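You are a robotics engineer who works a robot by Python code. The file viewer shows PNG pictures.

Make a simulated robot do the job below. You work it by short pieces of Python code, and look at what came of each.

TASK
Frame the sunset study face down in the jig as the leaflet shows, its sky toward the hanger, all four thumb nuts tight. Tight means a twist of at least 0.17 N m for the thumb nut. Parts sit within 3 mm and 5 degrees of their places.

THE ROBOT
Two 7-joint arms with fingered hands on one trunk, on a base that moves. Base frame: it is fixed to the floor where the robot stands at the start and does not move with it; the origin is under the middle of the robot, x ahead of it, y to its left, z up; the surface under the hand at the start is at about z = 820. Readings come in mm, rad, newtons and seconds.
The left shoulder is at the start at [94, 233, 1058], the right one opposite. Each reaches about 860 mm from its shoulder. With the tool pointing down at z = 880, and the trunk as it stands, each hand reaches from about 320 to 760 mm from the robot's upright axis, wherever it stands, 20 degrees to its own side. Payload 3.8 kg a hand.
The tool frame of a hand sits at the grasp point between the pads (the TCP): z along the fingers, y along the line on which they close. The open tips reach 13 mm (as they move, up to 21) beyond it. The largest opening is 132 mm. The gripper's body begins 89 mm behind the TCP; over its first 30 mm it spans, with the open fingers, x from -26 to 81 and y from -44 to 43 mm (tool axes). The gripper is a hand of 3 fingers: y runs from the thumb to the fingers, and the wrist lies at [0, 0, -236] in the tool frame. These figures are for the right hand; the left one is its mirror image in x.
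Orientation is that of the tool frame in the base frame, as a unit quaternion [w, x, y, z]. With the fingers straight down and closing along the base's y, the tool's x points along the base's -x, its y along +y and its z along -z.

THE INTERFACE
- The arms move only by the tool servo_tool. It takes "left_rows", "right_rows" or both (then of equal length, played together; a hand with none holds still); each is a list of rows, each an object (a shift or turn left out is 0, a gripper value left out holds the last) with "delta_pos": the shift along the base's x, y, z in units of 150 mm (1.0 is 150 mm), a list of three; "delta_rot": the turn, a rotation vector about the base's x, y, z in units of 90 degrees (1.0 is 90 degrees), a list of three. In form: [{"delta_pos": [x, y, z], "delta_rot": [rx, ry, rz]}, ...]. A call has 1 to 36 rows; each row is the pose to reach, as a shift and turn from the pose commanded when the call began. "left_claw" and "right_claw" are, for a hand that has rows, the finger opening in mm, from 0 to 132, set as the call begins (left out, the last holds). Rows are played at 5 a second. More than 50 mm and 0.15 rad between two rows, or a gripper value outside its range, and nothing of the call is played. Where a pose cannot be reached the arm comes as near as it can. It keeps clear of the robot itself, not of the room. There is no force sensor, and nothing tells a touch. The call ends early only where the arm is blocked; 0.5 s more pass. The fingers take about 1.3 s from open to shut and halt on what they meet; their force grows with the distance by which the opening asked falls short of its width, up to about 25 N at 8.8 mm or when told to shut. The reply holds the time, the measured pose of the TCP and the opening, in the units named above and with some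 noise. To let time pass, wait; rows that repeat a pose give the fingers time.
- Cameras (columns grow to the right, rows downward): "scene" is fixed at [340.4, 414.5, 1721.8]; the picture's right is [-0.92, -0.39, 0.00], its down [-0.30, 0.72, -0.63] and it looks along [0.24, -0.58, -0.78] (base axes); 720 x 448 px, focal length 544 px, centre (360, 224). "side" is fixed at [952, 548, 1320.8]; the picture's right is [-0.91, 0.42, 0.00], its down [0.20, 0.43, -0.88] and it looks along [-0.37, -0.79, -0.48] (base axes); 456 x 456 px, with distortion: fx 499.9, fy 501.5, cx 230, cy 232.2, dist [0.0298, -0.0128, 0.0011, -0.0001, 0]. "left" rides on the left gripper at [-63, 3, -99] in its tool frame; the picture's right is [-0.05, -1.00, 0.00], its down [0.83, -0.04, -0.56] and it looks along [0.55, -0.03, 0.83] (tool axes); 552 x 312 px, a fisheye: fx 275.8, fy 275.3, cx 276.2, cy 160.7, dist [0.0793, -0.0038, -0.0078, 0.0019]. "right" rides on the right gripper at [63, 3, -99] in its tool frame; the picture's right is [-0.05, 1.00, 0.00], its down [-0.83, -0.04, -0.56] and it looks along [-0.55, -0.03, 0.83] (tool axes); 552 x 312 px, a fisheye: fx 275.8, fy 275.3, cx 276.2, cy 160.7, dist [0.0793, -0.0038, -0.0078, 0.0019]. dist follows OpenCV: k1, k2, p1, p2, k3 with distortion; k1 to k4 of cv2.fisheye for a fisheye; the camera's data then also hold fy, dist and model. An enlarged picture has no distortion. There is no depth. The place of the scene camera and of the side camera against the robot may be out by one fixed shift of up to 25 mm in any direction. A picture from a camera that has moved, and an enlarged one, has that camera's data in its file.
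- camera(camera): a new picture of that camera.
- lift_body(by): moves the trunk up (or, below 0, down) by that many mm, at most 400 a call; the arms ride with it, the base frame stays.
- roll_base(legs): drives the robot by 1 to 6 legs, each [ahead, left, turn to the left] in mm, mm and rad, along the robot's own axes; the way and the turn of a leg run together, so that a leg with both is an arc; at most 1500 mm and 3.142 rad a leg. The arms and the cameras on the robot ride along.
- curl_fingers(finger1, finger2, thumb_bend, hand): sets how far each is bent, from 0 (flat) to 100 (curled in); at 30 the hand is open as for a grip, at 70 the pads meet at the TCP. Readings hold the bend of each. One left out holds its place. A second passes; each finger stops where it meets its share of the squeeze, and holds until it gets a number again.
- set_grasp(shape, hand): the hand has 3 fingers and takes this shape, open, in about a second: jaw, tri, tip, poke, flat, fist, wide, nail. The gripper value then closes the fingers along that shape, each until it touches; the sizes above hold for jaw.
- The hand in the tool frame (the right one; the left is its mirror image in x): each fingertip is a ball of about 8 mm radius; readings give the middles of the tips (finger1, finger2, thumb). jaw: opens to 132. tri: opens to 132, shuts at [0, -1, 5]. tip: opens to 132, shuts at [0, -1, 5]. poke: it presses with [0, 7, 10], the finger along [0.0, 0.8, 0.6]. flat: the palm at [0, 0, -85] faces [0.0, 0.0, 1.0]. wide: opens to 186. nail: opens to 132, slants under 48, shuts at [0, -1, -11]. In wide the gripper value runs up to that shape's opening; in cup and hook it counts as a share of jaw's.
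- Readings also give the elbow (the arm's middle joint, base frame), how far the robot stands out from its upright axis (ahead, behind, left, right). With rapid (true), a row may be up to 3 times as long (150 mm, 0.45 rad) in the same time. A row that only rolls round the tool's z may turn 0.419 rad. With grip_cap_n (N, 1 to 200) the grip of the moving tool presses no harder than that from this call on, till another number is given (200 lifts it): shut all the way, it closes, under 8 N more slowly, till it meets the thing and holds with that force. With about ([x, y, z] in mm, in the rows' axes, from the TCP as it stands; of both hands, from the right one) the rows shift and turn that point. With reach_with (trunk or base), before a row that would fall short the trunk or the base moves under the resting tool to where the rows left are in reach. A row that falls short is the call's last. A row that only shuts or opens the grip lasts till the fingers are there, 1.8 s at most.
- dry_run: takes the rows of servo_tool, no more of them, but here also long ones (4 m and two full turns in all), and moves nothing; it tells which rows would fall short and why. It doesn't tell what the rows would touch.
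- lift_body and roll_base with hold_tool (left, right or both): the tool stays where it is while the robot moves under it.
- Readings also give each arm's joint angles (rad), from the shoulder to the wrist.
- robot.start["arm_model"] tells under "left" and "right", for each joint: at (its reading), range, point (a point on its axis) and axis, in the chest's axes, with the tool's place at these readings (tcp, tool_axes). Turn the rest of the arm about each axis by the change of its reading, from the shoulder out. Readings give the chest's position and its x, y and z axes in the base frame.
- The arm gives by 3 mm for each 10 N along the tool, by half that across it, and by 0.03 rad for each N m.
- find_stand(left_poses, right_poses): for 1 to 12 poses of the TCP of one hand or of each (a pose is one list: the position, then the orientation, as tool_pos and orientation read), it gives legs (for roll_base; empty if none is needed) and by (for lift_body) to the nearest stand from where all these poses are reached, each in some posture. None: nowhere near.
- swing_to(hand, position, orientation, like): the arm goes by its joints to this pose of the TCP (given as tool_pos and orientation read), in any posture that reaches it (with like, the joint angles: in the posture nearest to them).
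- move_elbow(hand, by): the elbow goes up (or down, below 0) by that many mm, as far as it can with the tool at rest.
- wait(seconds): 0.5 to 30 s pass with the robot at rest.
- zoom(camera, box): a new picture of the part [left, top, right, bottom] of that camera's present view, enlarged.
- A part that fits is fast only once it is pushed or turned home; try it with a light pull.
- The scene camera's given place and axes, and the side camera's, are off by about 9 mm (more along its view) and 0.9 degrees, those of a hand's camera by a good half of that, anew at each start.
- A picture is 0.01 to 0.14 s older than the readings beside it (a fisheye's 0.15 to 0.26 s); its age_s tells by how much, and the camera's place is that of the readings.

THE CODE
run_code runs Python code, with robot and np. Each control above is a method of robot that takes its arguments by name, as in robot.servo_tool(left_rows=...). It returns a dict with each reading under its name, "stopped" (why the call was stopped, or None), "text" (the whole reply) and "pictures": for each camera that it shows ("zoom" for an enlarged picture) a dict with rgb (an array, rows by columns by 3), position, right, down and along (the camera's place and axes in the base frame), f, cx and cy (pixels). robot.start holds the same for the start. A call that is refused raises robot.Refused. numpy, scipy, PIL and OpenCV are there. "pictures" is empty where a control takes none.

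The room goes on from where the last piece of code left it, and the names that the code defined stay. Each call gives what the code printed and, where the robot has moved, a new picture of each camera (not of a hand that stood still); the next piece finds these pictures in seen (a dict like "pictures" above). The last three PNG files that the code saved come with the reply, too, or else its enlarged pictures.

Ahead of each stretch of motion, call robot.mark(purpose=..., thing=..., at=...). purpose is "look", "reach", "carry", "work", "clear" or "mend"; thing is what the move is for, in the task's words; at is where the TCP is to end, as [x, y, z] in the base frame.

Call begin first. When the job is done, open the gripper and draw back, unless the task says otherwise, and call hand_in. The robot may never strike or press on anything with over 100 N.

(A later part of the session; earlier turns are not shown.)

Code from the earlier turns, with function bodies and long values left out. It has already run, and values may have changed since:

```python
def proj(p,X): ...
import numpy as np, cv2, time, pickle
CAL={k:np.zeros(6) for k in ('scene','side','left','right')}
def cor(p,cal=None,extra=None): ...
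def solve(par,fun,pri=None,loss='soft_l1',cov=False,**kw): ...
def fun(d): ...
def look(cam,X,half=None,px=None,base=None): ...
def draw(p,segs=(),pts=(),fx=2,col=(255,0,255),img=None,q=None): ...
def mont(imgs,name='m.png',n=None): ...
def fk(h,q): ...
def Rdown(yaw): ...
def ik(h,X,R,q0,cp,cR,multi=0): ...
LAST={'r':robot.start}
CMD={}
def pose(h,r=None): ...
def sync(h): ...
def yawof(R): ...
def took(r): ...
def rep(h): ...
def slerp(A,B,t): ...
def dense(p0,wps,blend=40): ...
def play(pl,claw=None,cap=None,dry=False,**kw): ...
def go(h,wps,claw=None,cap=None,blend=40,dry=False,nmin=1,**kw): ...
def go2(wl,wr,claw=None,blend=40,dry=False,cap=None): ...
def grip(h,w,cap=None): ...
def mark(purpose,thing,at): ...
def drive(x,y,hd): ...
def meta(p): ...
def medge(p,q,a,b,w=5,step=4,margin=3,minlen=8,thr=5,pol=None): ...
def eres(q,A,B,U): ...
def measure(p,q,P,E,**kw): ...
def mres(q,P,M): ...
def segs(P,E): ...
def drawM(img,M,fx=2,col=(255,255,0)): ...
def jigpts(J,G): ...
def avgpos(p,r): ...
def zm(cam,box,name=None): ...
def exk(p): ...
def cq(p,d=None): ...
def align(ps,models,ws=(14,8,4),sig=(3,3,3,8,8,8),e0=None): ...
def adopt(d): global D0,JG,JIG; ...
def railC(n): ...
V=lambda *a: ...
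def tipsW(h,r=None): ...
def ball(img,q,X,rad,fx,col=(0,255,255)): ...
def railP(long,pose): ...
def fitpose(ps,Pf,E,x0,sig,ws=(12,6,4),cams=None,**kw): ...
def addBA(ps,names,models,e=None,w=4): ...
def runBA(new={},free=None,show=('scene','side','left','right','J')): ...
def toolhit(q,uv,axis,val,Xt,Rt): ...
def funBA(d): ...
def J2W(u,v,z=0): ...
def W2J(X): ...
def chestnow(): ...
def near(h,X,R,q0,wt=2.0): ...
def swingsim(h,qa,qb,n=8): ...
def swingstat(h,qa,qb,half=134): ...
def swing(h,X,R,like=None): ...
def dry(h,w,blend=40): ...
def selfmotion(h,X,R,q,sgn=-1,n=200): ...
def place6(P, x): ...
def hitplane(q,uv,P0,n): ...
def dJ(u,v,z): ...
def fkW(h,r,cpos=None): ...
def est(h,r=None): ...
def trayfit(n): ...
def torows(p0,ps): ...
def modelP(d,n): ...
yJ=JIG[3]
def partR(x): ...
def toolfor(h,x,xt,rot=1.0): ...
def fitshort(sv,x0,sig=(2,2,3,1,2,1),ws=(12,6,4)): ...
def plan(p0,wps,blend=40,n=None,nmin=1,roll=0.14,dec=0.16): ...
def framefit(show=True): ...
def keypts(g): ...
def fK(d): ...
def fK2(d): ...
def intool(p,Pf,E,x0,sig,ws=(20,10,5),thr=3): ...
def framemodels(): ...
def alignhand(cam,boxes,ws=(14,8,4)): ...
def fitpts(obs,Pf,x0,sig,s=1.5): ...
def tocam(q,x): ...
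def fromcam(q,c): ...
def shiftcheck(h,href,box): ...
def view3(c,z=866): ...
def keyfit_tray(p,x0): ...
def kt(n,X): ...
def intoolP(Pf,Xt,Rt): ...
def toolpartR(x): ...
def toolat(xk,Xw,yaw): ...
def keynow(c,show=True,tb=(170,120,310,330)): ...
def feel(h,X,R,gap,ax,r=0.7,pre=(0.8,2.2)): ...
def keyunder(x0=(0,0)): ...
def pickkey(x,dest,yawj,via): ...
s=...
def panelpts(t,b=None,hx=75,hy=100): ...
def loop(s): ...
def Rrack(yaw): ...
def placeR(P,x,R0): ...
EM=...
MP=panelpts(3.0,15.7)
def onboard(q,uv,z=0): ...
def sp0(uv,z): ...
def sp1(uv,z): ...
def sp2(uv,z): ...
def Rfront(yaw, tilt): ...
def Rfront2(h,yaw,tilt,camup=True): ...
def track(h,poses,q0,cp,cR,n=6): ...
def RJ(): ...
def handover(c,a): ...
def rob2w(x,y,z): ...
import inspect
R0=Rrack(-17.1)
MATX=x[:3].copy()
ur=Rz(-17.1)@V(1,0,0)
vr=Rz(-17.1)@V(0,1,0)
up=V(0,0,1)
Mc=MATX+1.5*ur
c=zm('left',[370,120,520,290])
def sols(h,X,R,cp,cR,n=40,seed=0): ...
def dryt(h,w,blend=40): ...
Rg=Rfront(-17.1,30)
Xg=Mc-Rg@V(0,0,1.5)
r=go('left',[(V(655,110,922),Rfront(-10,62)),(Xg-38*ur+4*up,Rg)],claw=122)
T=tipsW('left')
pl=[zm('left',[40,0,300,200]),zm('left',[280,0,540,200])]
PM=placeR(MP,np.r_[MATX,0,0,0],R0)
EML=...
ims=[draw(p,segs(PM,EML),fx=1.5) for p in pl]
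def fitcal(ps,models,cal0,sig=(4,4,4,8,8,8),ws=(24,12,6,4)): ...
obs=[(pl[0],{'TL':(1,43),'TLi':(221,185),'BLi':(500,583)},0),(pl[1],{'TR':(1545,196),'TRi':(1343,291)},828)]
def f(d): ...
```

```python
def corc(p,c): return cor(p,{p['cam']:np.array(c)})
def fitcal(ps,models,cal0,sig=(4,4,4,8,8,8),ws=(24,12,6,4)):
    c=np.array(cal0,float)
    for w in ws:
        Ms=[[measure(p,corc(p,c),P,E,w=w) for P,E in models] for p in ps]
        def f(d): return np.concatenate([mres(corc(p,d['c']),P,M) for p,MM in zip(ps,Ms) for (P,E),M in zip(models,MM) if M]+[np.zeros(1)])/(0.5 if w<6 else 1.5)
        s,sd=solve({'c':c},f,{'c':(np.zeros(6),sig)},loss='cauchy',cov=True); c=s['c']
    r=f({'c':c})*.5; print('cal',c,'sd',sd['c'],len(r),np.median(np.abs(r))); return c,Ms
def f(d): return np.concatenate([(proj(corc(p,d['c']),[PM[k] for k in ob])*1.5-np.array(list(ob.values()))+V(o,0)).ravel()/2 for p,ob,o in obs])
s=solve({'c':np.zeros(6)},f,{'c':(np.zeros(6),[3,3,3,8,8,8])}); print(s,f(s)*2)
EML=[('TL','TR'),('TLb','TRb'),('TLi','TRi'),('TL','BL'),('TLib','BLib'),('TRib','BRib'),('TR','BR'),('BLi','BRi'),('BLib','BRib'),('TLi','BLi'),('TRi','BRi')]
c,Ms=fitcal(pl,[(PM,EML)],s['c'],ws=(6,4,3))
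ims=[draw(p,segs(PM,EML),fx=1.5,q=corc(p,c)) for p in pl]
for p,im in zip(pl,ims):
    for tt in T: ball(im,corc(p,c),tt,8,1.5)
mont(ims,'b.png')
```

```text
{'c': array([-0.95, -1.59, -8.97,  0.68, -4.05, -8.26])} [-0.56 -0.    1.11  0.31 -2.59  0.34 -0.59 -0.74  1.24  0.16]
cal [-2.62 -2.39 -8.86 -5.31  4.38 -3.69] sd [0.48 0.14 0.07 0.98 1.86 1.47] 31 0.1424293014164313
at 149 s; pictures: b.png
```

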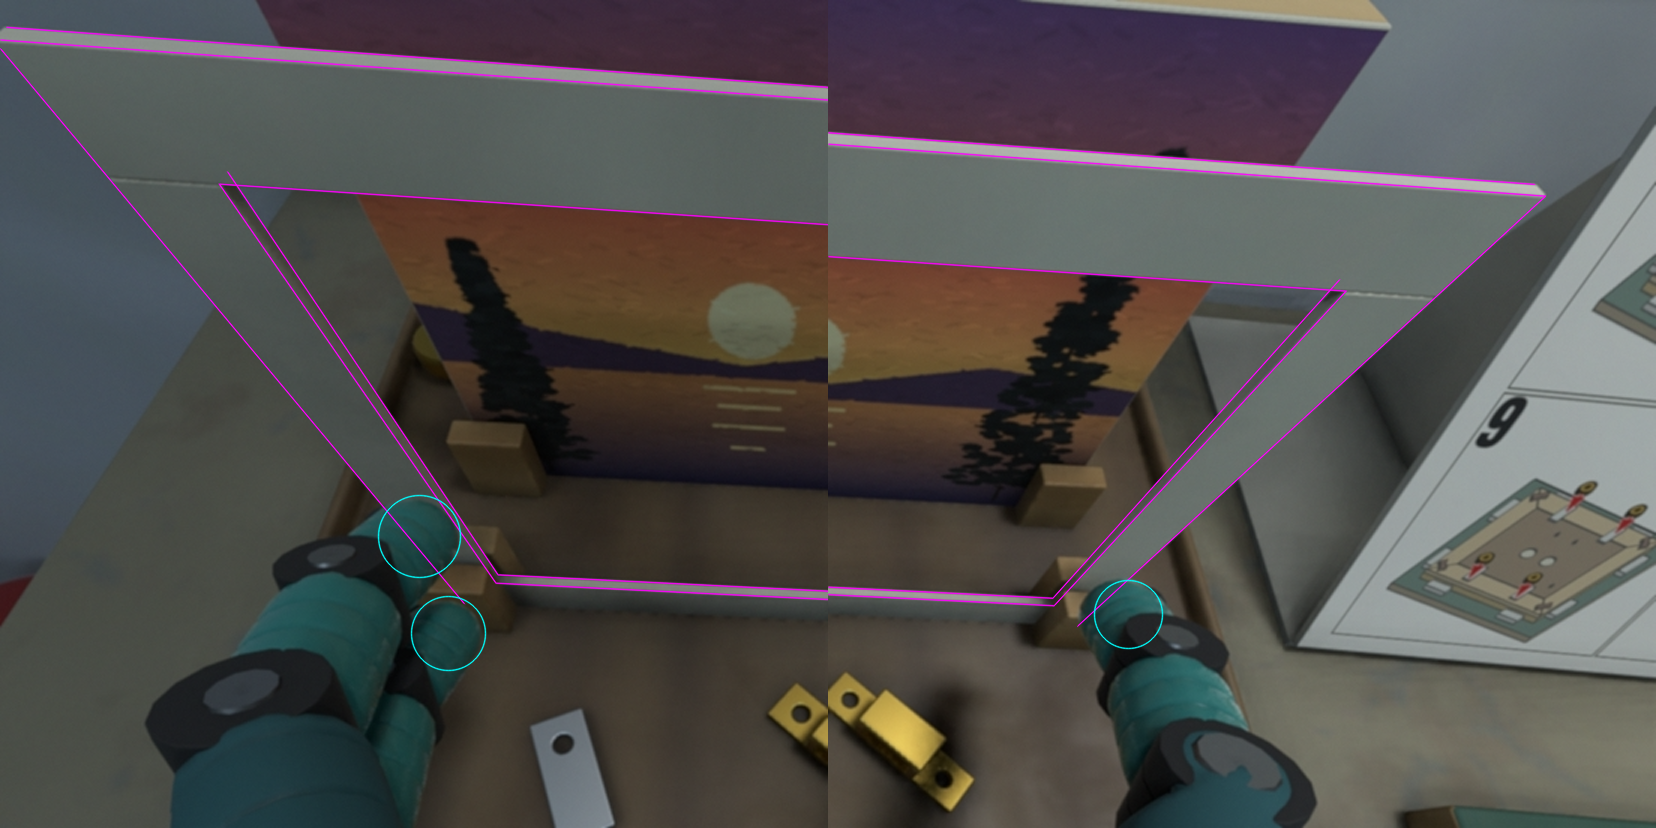

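```python
CAL['left']=c.copy()
Xg=Mc-Rg@V(0,0,1.0)+0.7*vr
r=go('left',[(Xg,Rg)],nmin=3)
print(r['left_fingertips'],r['left_grip_width'],r['left_bend'])
r=grip('left',138,cap=12)
print(r['left_fingertips'],r['left_grip_width'],r['left_bend'])
T=tipsW('left'); ims=[]
ps=[look('scene',MATX,half=125),look('side',MATX,half=125)]
x,Ms=fitpose(ps,lambda x:placeR(MP,x,R0),EM,np.r_[MATX,0,0,0],[3,3,3,2,2,2],ws=(8,5,3))
for cam in ('side','scene'):
    for t in (T[:2].mean(0),T[2]):
        p=look(cam,t,half=35); im=draw(p,fx=1)
        ims.append(im)
mont(ims,'a.png',n=2)
mont([zm('left',[60,90,200,220])['rgb'],zm('left',[380,90,520,220])['rgb']],'b.png')
```

```text
[[-11.3, 68.5, 5.1], [12.0, 68.4, 5.3], [-0.2, -70.8, 4.4]] 121.4 [33.0, 33.0, 33.0]
[[-12.1, 77.5, 3.4], [11.6, 78.4, 4.3], [-0.7, -74.1, 4.1]] 133.2 [26.0, 26.0, 31.0]
fit [756.61  17.62 899.21   0.13  -0.27  -0.08] sd [0.08 0.12 0.2  0.05 0.06 0.11] n [9, 10] med 0.1
at 153 s; pictures: scene, left, side, a.png, b.png
```

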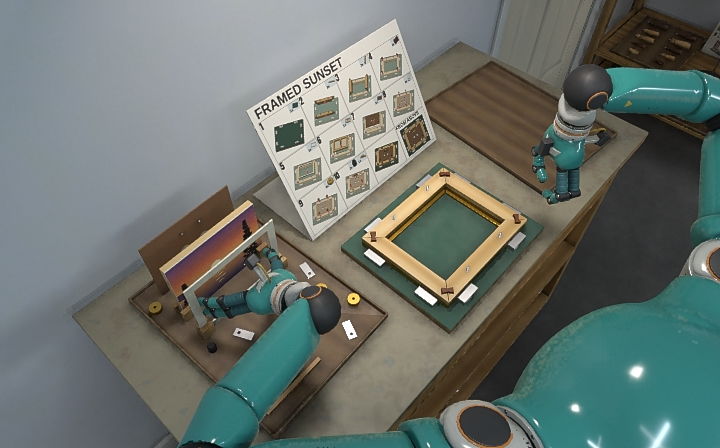

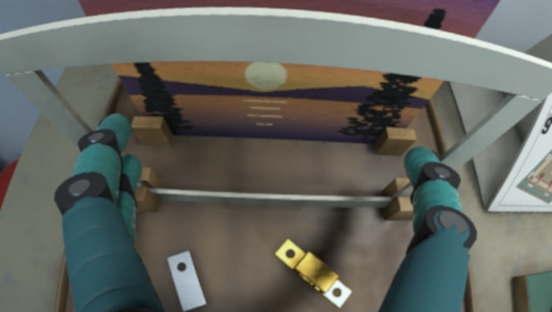

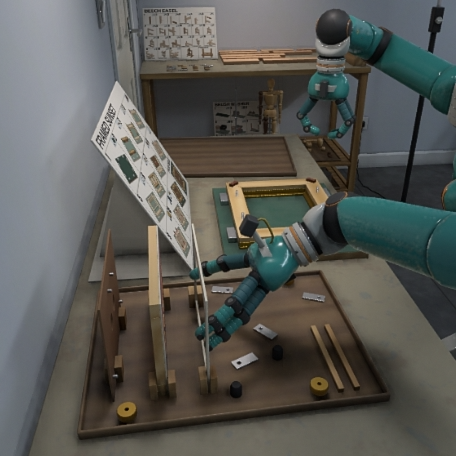

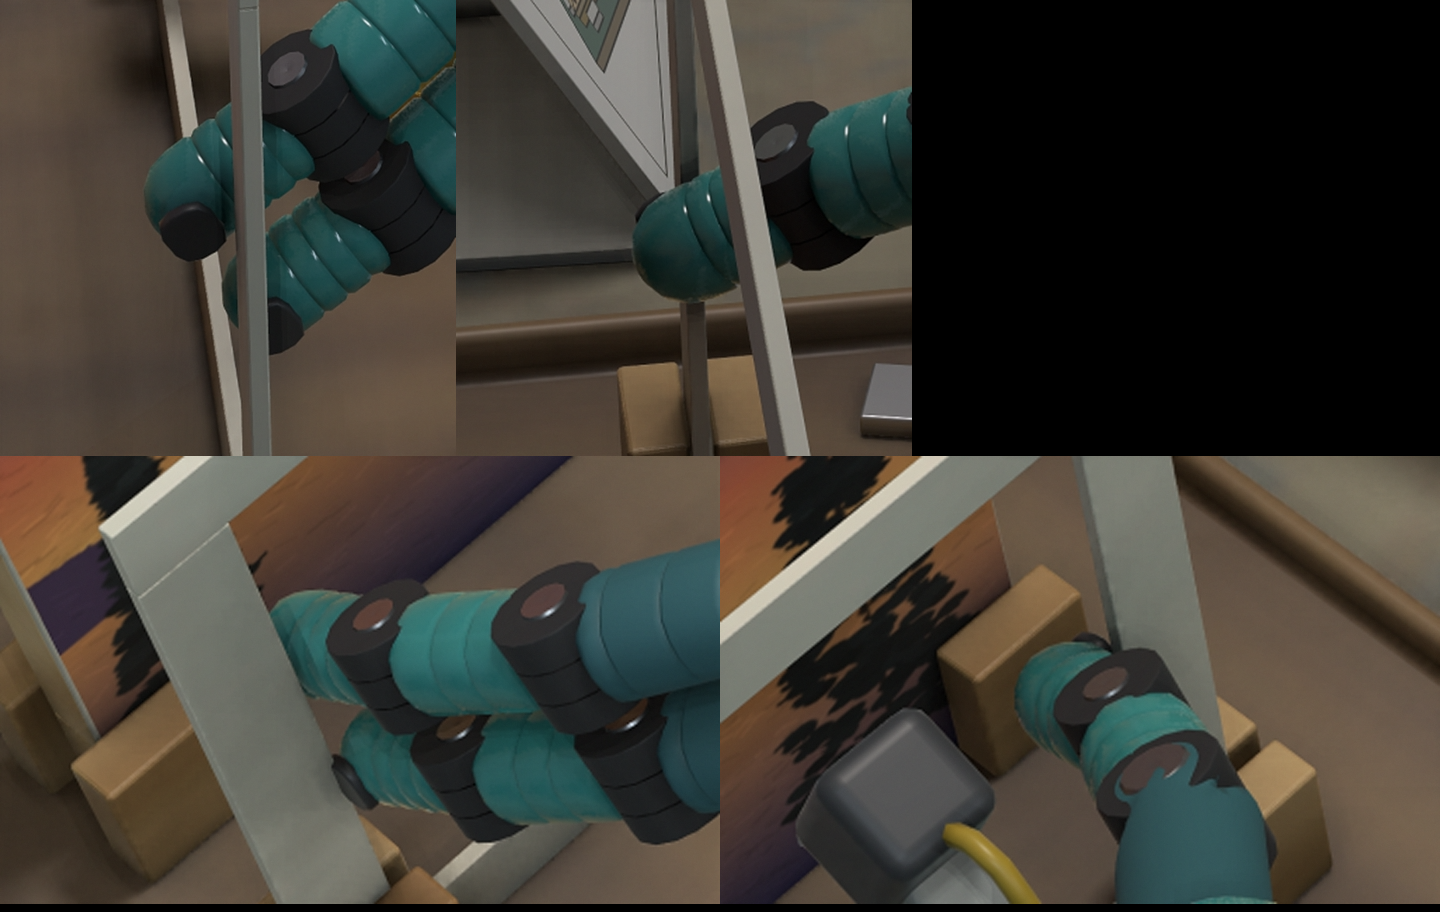

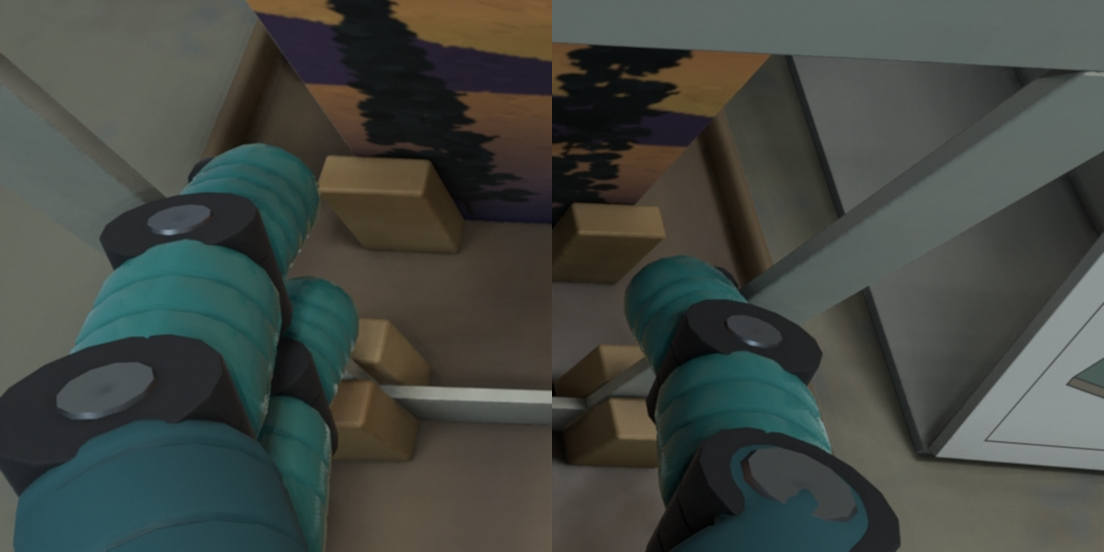

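```python
M0=x.copy()
mark('carry','mat',J2W(0,0,855))
r=go('left',[(Xg+42*up,Rg)],nmin=4)
print(r['left_fingertips'],r['left_grip_width'],r['left_bend'],r['left_joint angles'])
c0=M0[:3]+42*up
ps=[look('scene',c0,half=125),look('side',c0,half=125)]
x,Ms=fitpose(ps,lambda x:placeR(MP,x,R0),EM,np.r_[c0,0,0,0],[3,3,3,3,3,3],ws=(12,8,5,3))
mont([draw(p,segs(placeR(MP,x,R0),EM),fx=1.3) for p in ps],'c.png')
```

```text
[[-12.0, 76.7, 3.8], [12.5, 78.1, 2.7], [-0.7, -74.1, 4.1]] 134.7 [27.0, 27.0, 31.0] [1.831, 1.745, -1.335, 2.337, -2.534, 1.272, 0.065]
fit [758.33  14.84 943.93  -1.76   0.96  -1.73] sd [0.98 2.72 2.69 0.11 0.12 2.33] n [0, 10] med 0.87
at 155 s; pictures: scene, left, side, c.png
```

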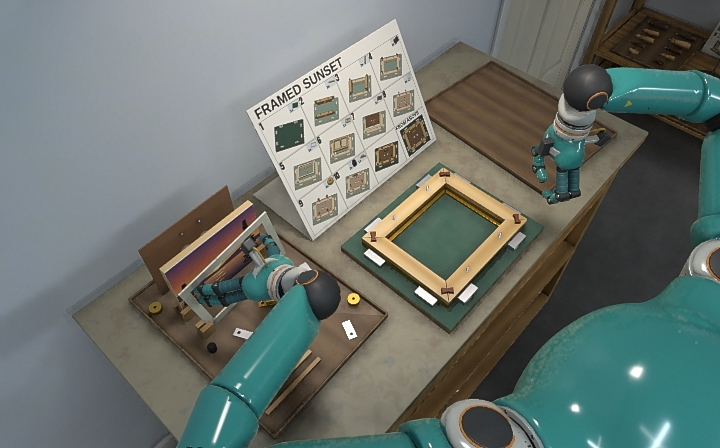

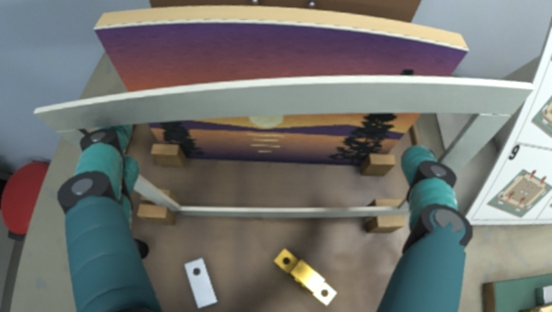

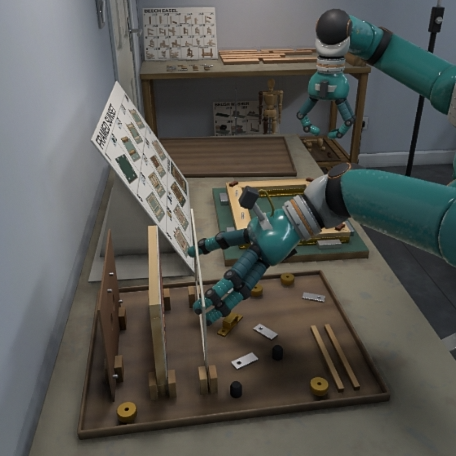

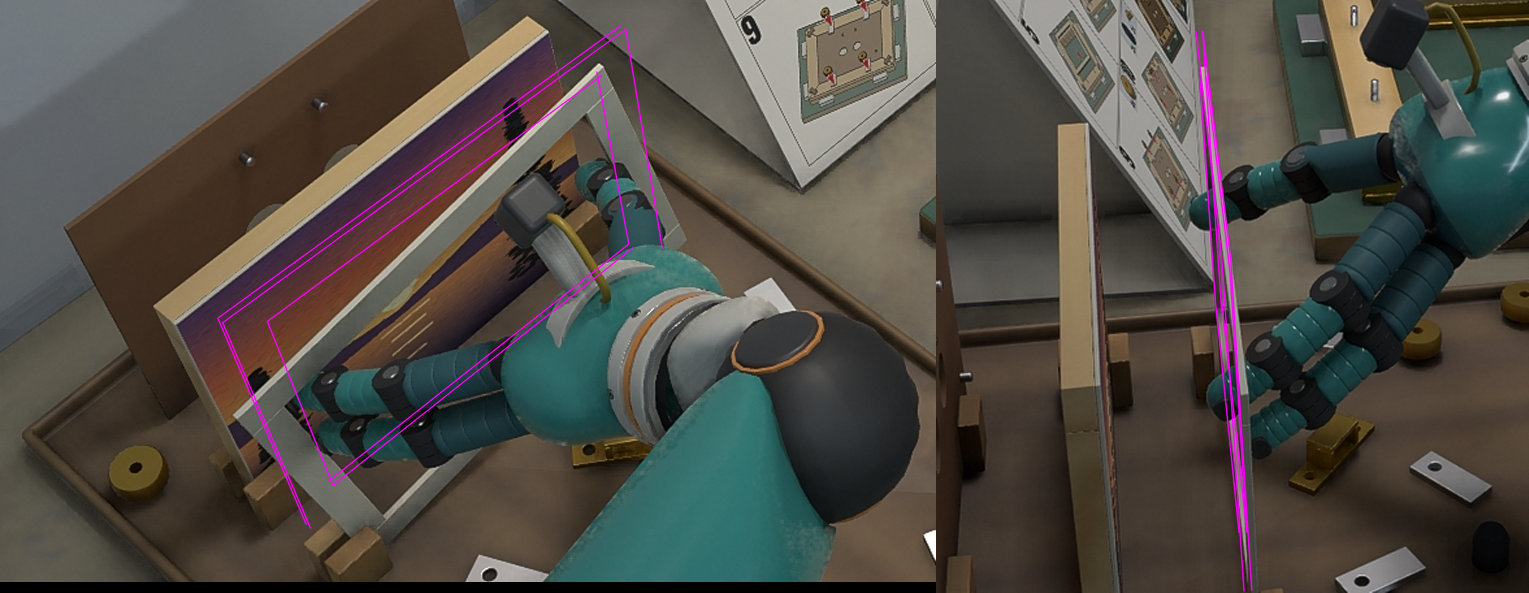

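```python
obs=[(cq(ps[0]),1.3,(0,0),{'TL':(238,417),'TR':(604,70),'TRi':(588,112),'BLi':(382,516)}),(cq(ps[1]),1.3,(936,0),{'TR':(1207,68),'TL':(1247,394)})]
x=fitpts(obs,lambda x:placeR(MP,x,R0),np.r_[c0,0,0,0],[30,30,30,20,20,20])
pl=[zm('left',[20,40,290,260]),zm('left',[280,40,550,260])]
x,Ms=fitpose(ps+pl,lambda x:placeR(MP,x,R0),EM,x,[3,3,3,3,3,3],ws=(8,5,3))
Pm=placeR(MP,x,R0); print({k:np.round([(Pm[k]-MATX)@ur,(Pm[k]-MATX)@vr,Pm[k][2]],1) for k in ('TL','TR','BL','BR','TLi','TRi')})
print([np.round([(t-MATX)@ur,(t-MATX)@vr,t[2]],1) for t in tipsW('left')])
mont([draw(p,segs(Pm,EM),fx=1.3) for p in ps],'c.png')
mont([draw(p,segs(Pm,EM),fx=1.4) for p in pl],'b.png')
ims=[look(cam,Pm[k],half=45)['rgb'] for cam in ('scene','side') for k in ('BL','BR')]
mont(ims,'a.png',n=2)
```

```text
fit [722.32  51.32 982.83   2.26 -12.18  18.94] sd [3.01 3.16 5.93 0.44 0.88 0.79] res [    1.    94.     1.     4.    -2.     7.     0.    -0. -1728.  -144. -1675.   -73.]
fit [723.68  50.22 983.52  -0.47 -13.39  17.5 ] sd [0.8  1.33 2.57 0.21 0.44 1.03] n [3, 0, 1, 1] med 0.14
{'TL': array([ -54. ,  142.6, 1023.3]), 'TR': array([ -62.7,  -48.2, 1082.7]), 'BL': array([-20. ,  97.7, 884.3]), 'BR': array([-28.7, -93.1, 943.7]), 'TLi': array([ -51.1,  122.9, 1013.4]), 'TRi': array([ -58.4,  -37.9, 1063.5])}
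[array([  8.1,  77. , 950.3]), array([ -5. ,  78.4, 929.7]), array([  3.2, -73.8, 940.1])]
at 155 s; pictures: c.png, b.png, a.png
```

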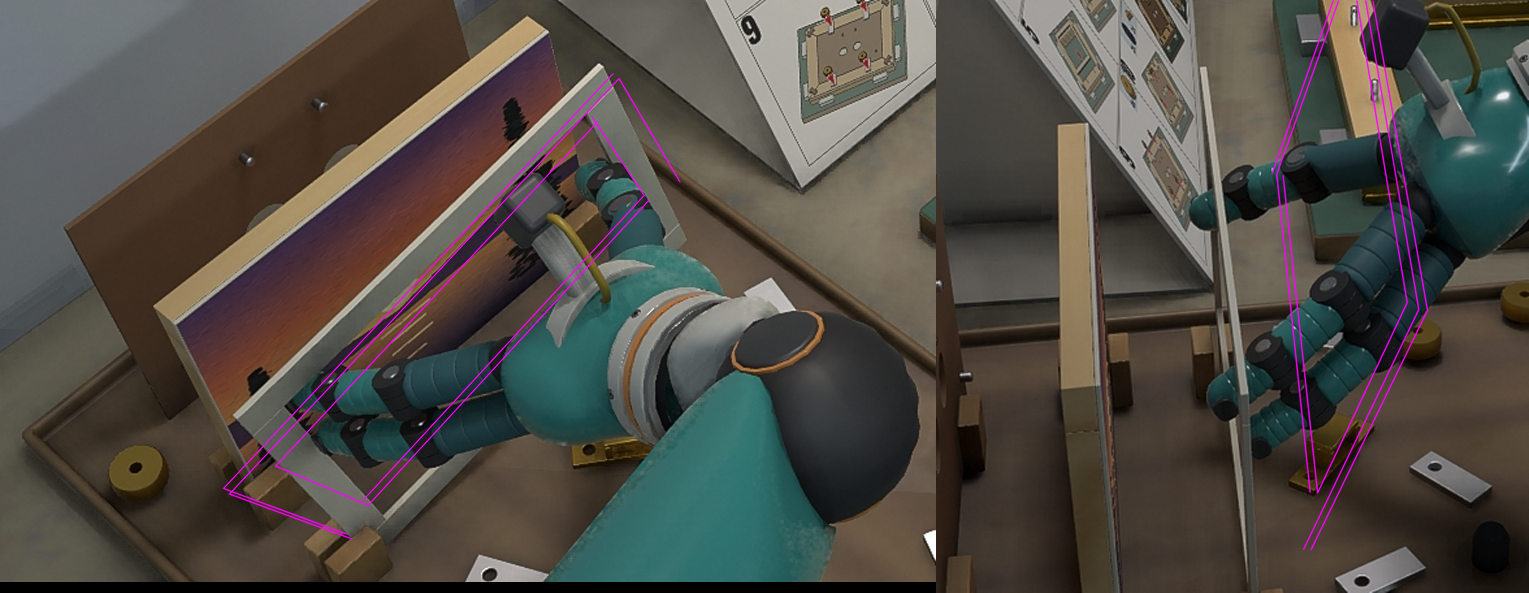

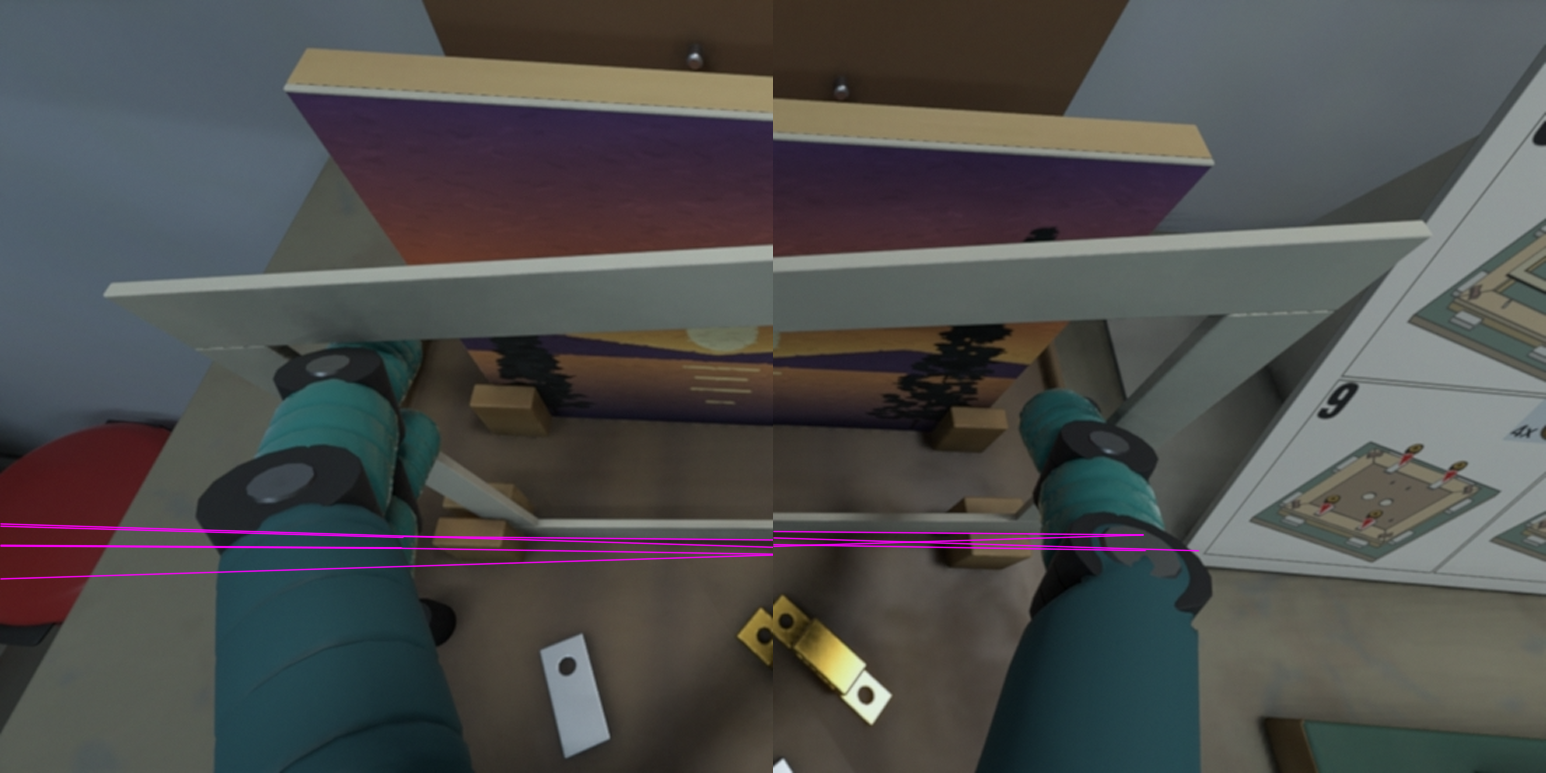

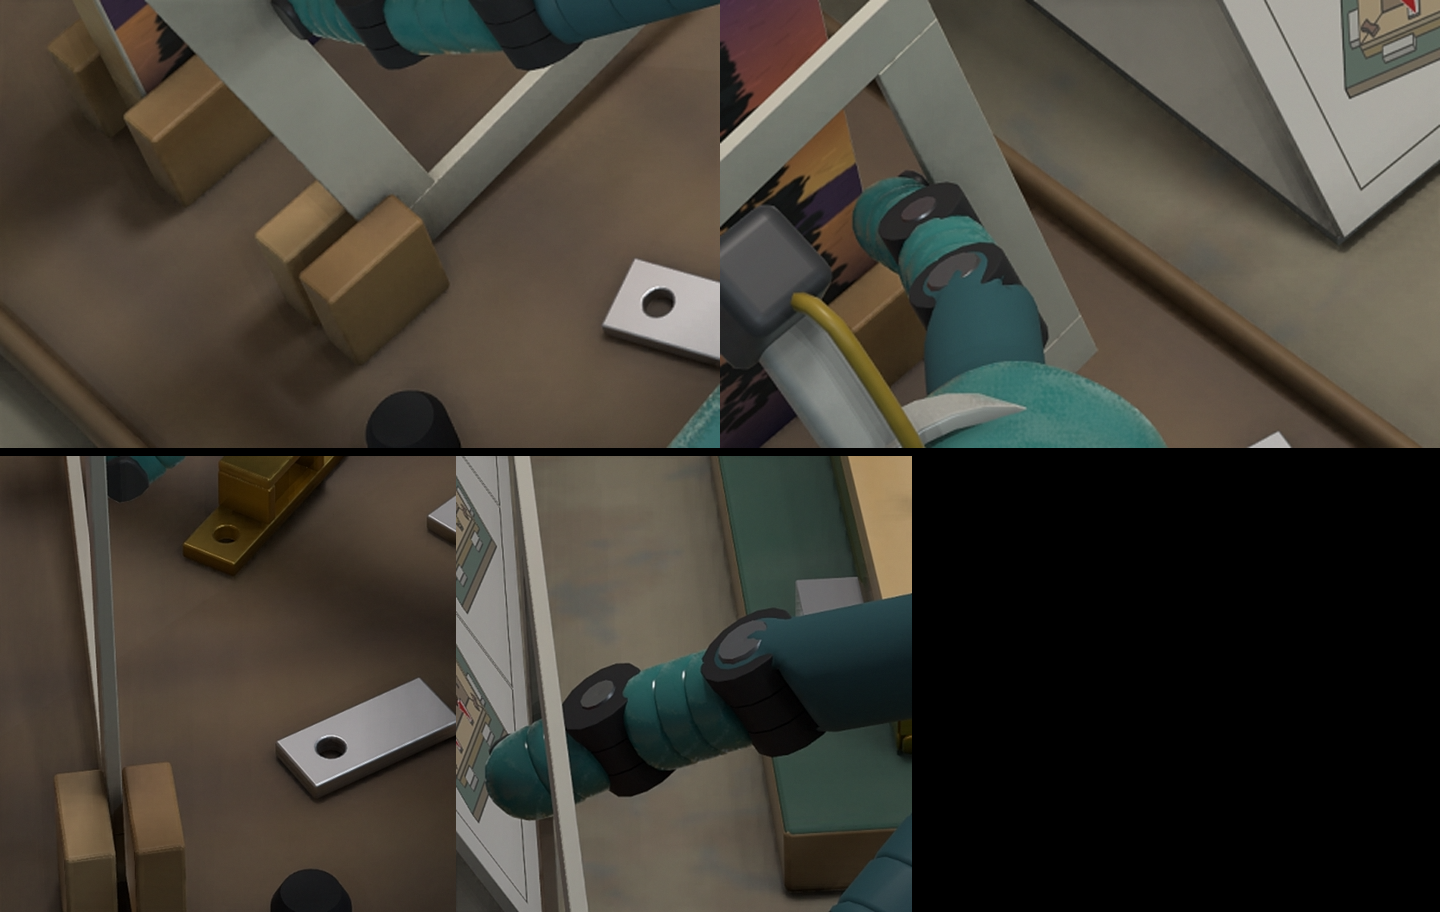

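```python
obs=[(cq(ps[0]),1.3,(0,0),{'TL':(238,417),'TR':(604,70),'TRi':(588,112),'BLi':(382,516)}),(cq(ps[1]),1.3,(-936,0),{'TR':(1207,68),'TL':(1247,394)}),(cq(pl[0]),1.4,(0,0),{'TL':(104,296),'BLi':(538,527)}),(cq(pl[1]),1.4,(-773,0),{'TR':(1431,237),'TRi':(1230,315)})]
x=fitpts(obs,lambda x:placeR(MP,x,R0),np.r_[c0,0,0,0],[30,30,30,20,20,20])
x,Ms=fitpose(ps+pl,lambda x:placeR(MP,x,R0),EM,x,[3,3,3,3,3,3],ws=(8,5,3))
Pm=placeR(MP,x,R0); 
def rk(P): return np.round([(P-MATX)@ur,(P-MATX)@vr,P[2]],1)
print({k:rk(Pm[k]) for k in ('TL','TR','BL','BR','TLi','TRi')})
print([rk(t) for t in tipsW('left')])
mont([draw(p,segs(Pm,EM),fx=1.3) for p in ps],'c.png')
mont([draw(p,segs(Pm,EM),fx=1.4) for p in pl],'b.png')
ims=[look(cam,Pm[k],half=35)['rgb'] for cam in ('scene','side') for k in ('TLi','BR')]
mont(ims,'a.png',n=2)
```

```text
fit [756.33  14.47 914.59  -0.4    0.4    9.39] sd [0.45 0.25 0.13 0.15 0.39 0.14] res [ 1.  4. -1. -3. -2.  1.  3.  4. -1. -1.  6. -0.  1. -2. -1. -4.  1.  1. -1. -0.]
fit [755.68  13.95 913.88  -0.74   1.24   9.93] sd [0.06 0.13 0.11 0.05 0.05 0.07] n [9, 10, 6, 7] med 0.35
{'TL': array([  2.7, 110.9, 970.5]), 'TR': array([   0.5,  -86.1, 1005. ]), 'BL': array([ -0.7,  85.1, 822.8]), 'BR': array([  -2.9, -111.9,  857.3]), 'TLi': array([  2.2,  92.7, 957.7]), 'TRi': array([  0.3, -73.3, 986.8])}
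[array([  8.1,  77. , 950.3]), array([ -5. ,  78.4, 929.7]), array([  3.2, -73.8, 940.1])]
at 155 s; pictures: c.png, b.png, a.png
```

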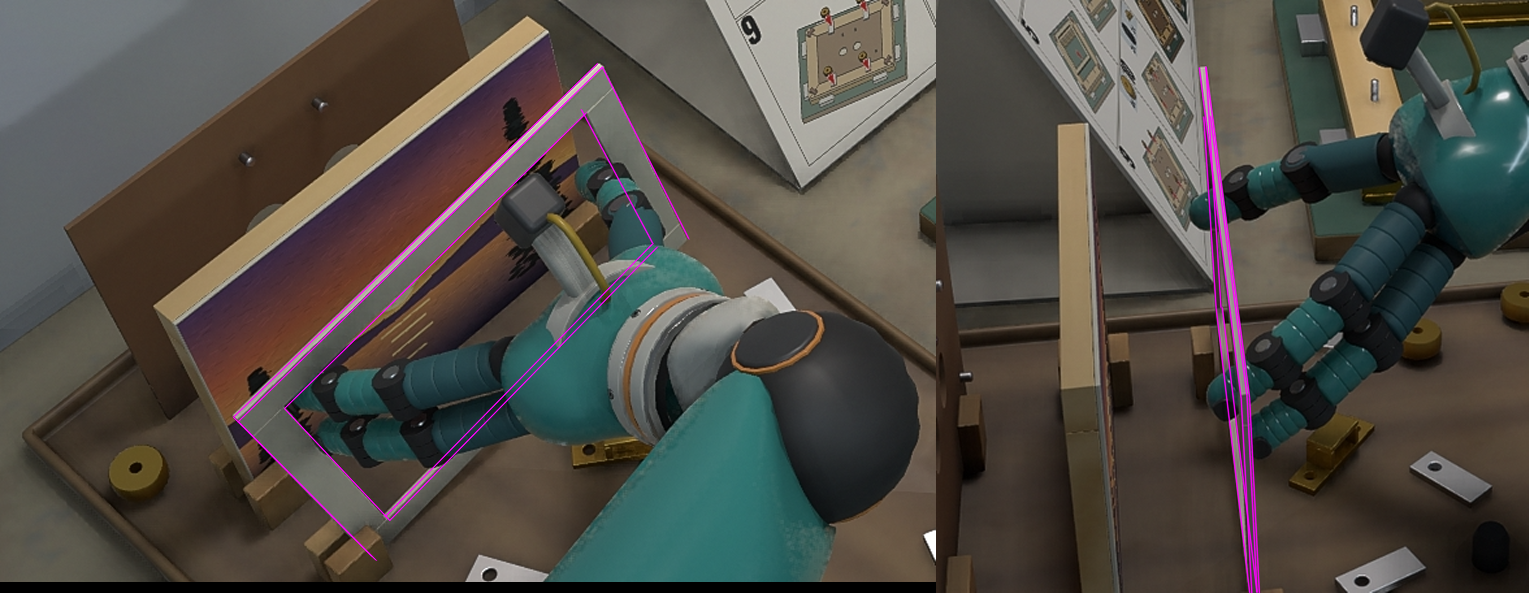

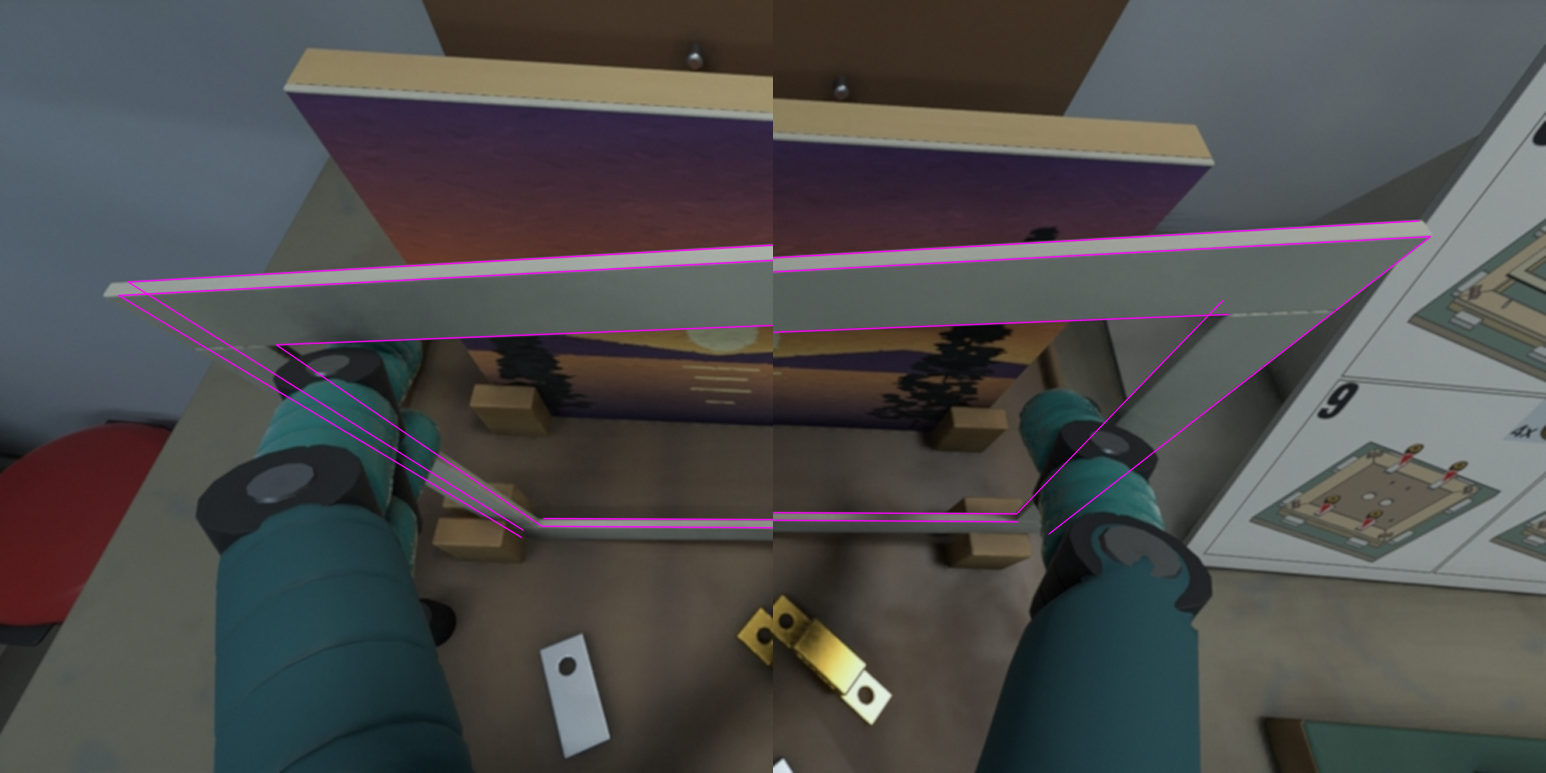

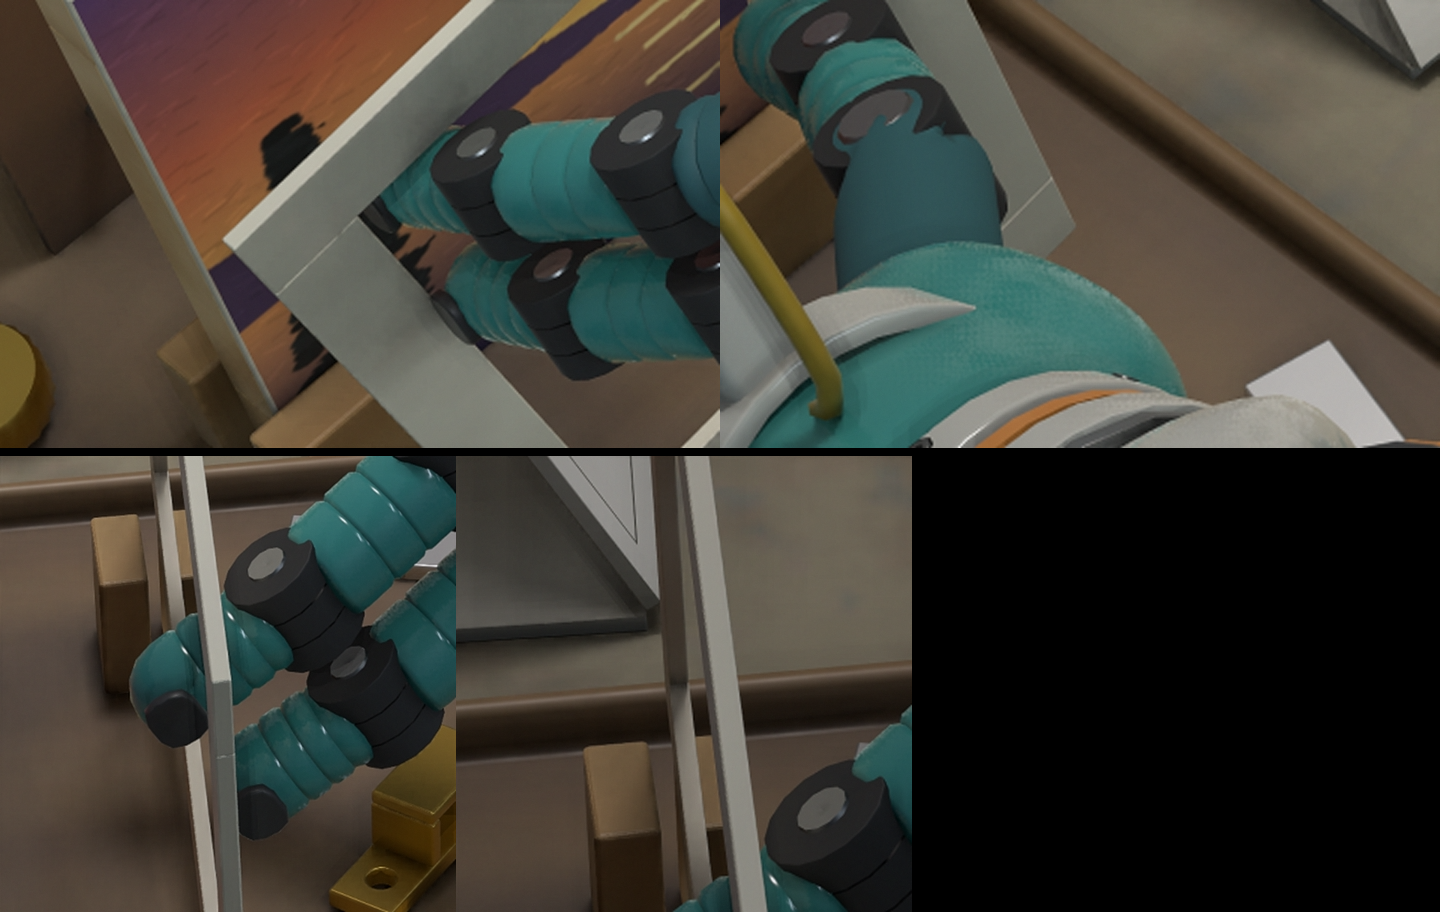

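```python
Hc=MATX-87*vr+1.5*ur; Hc[2]=854
a=look('left',Hc,half=25); b=look('side',Hc,half=25); c=look('scene',Hc,half=25)
Hl=MATX+87*vr+1.5*ur; Hl[2]=854
d=look('left',Hl,half=25)
mont([a['rgb'],d['rgb'],b['rgb'],c['rgb']],'a.png',n=2)
cp,cR=chestnow(); q0=LAST['r']['left_joint angles']
for dz in (0,-60,-120):
  for tilt in (10,15,20,25):
    Rt_=Rfront(-17.1,tilt); q,e,m,el=ik('left',Mc+5*ur,Rt_,q0,cp+V(0,0,dz),cR); q2_,e2,m2,el2=ik('left',J2W(0,0,855),Rfront(yJ,90+tilt),[2.38,.49,-1.84,1,-.55,1.6,-.45],cp+V(0,0,dz),cR)
    print(dz,tilt,np.round(q,2),round(e,1),round(m,2),el.round(),'|',round(e2,1),round(m2,2))
```

```text
0 10 [ 1.21  1.63 -0.79  2.34 -2.86  1.35  0.08] 60.0 0.0 [ 556.  373. 1055.] | 0.0 0.63
0 15 [ 1.21  1.62 -0.81  2.33 -2.86  1.34  0.09] 37.2 0.0 [ 557.  372. 1052.] | 0.0 0.59
0 20 [ 1.2   1.61 -0.82  2.33 -2.86  1.34  0.09] 14.3 0.0 [ 558.  371. 1048.] | 0.0 0.56
0 25 [ 1.22  1.62 -0.84  2.32 -2.8   1.32  0.07] 0.0 0.06 [ 558.  370. 1051.] | 0.0 0.52
-60 10 [ 1.21  1.67 -0.71  2.38 -2.86  1.37  0.06] 30.6 0.0 [ 551.  378. 1008.] | 0.0 0.52
-60 15 [ 1.22  1.66 -0.74  2.37 -2.86  1.37  0.07] 7.9 0.0 [ 553.  376. 1005.] | 0.0 0.5
-60 20 [ 1.16  1.64 -0.63  2.35 -2.76  1.37 -0.  ] 0.0 0.1 [554. 376. 997.] | 0.0 0.47
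-60 25 [ 1.21  1.65 -0.62  2.32 -2.61  1.37 -0.06] 0.0 0.19 [ 554.  374. 1005.] | 0.0 0.44
-120 10 [ 1.27  1.7  -0.69  2.39 -2.86  1.39  0.05] 1.0 0.0 [549. 379. 961.] | 0.0 0.42
-120 15 [ 1.22  1.68 -0.54  2.36 -2.72  1.4  -0.05] 0.0 0.14 [550. 379. 954.] | 0.0 0.4
-120 20 [ 1.31  1.7  -0.59  2.34 -2.57  1.39 -0.1 ] 0.0 0.18 [550. 377. 966.] | 0.0 0.37
-120 25 [ 1.45  1.72 -0.68  2.3  -2.43  1.38 -0.14] 0.0 0.22 [550. 374. 978.] | 0.0 0.33
at 155 s; pictures: a.png
```

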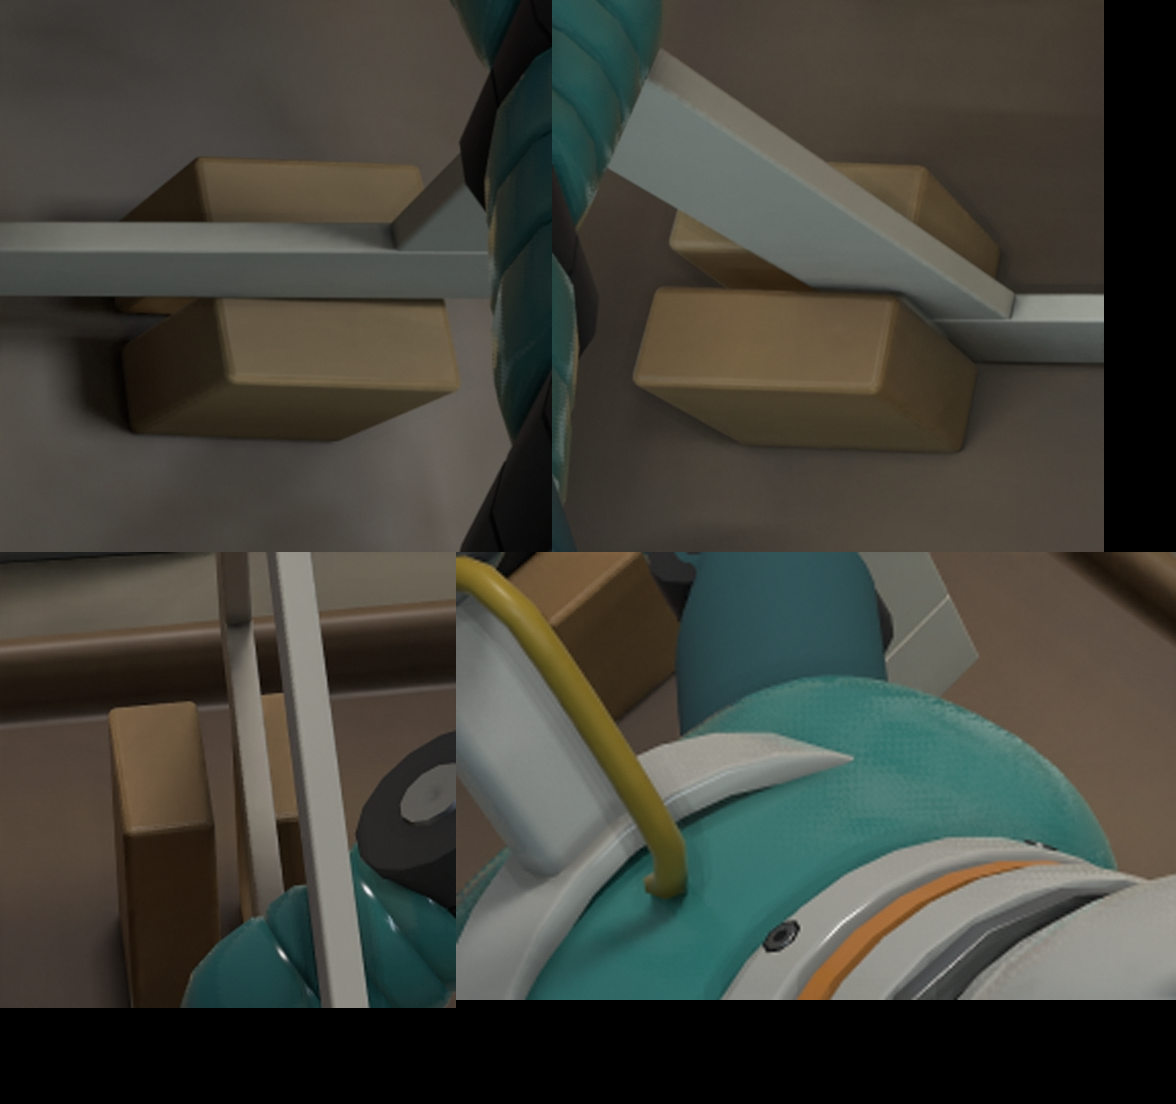

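```python
mark('mend','mat',Xg)
r=go('left',[(Xg+34*up+1.0*ur,Rg,8),(Xg+3*up+0.5*ur,Rg,14)],blend=5)
print(r['left_fingertips'],r['left_grip_width'],r['left_bend'],r['stopped'])
ps=[look('scene',MATX,half=125),look('side',MATX,half=125)]
x,Ms=fitpose(ps,lambda x:placeR(MP,x,R0),EM,np.r_[M0[:3],0,0,0],[3,3,3,3,3,3],ws=(14,8,5,3))
Pm=placeR(MP,x,R0); print({k:rk(Pm[k]) for k in ('TL','TR','BL','BR','TLi','TRi')})
print([rk(t) for t in tipsW('left')])
mont([draw(p,segs(Pm,EM),fx=1.3) for p in ps],'c.png')
```

```text
[[-12.0, 76.7, 3.8], [12.0, 73.8, 4.9], [-0.9, -77.6, 3.0]] 130.7 [27.0, 30.0, 31.0] None
fit [756.18  18.24 899.51  -1.45   0.95   2.05] sd [0.92 2.71 0.36 0.08 0.09 0.35] n [1, 10] med 0.93
{'TL': array([  2.9, 106.3, 970.9]), 'TR': array([ -2.1, -93.5, 978. ]), 'BL': array([  0.4, 101. , 821. ]), 'BR': array([ -4.6, -98.8, 828.2]), 'TLi': array([  2.3,  90.1, 955.7]), 'TRi': array([ -2. , -78.4, 961.8])}
[array([  8.3,  75.6, 913.4]), array([ -2.7,  72.8, 892.1]), array([  3.2, -78.6, 903.3])]
at 157 s; pictures: scene, left, side, c.png
```

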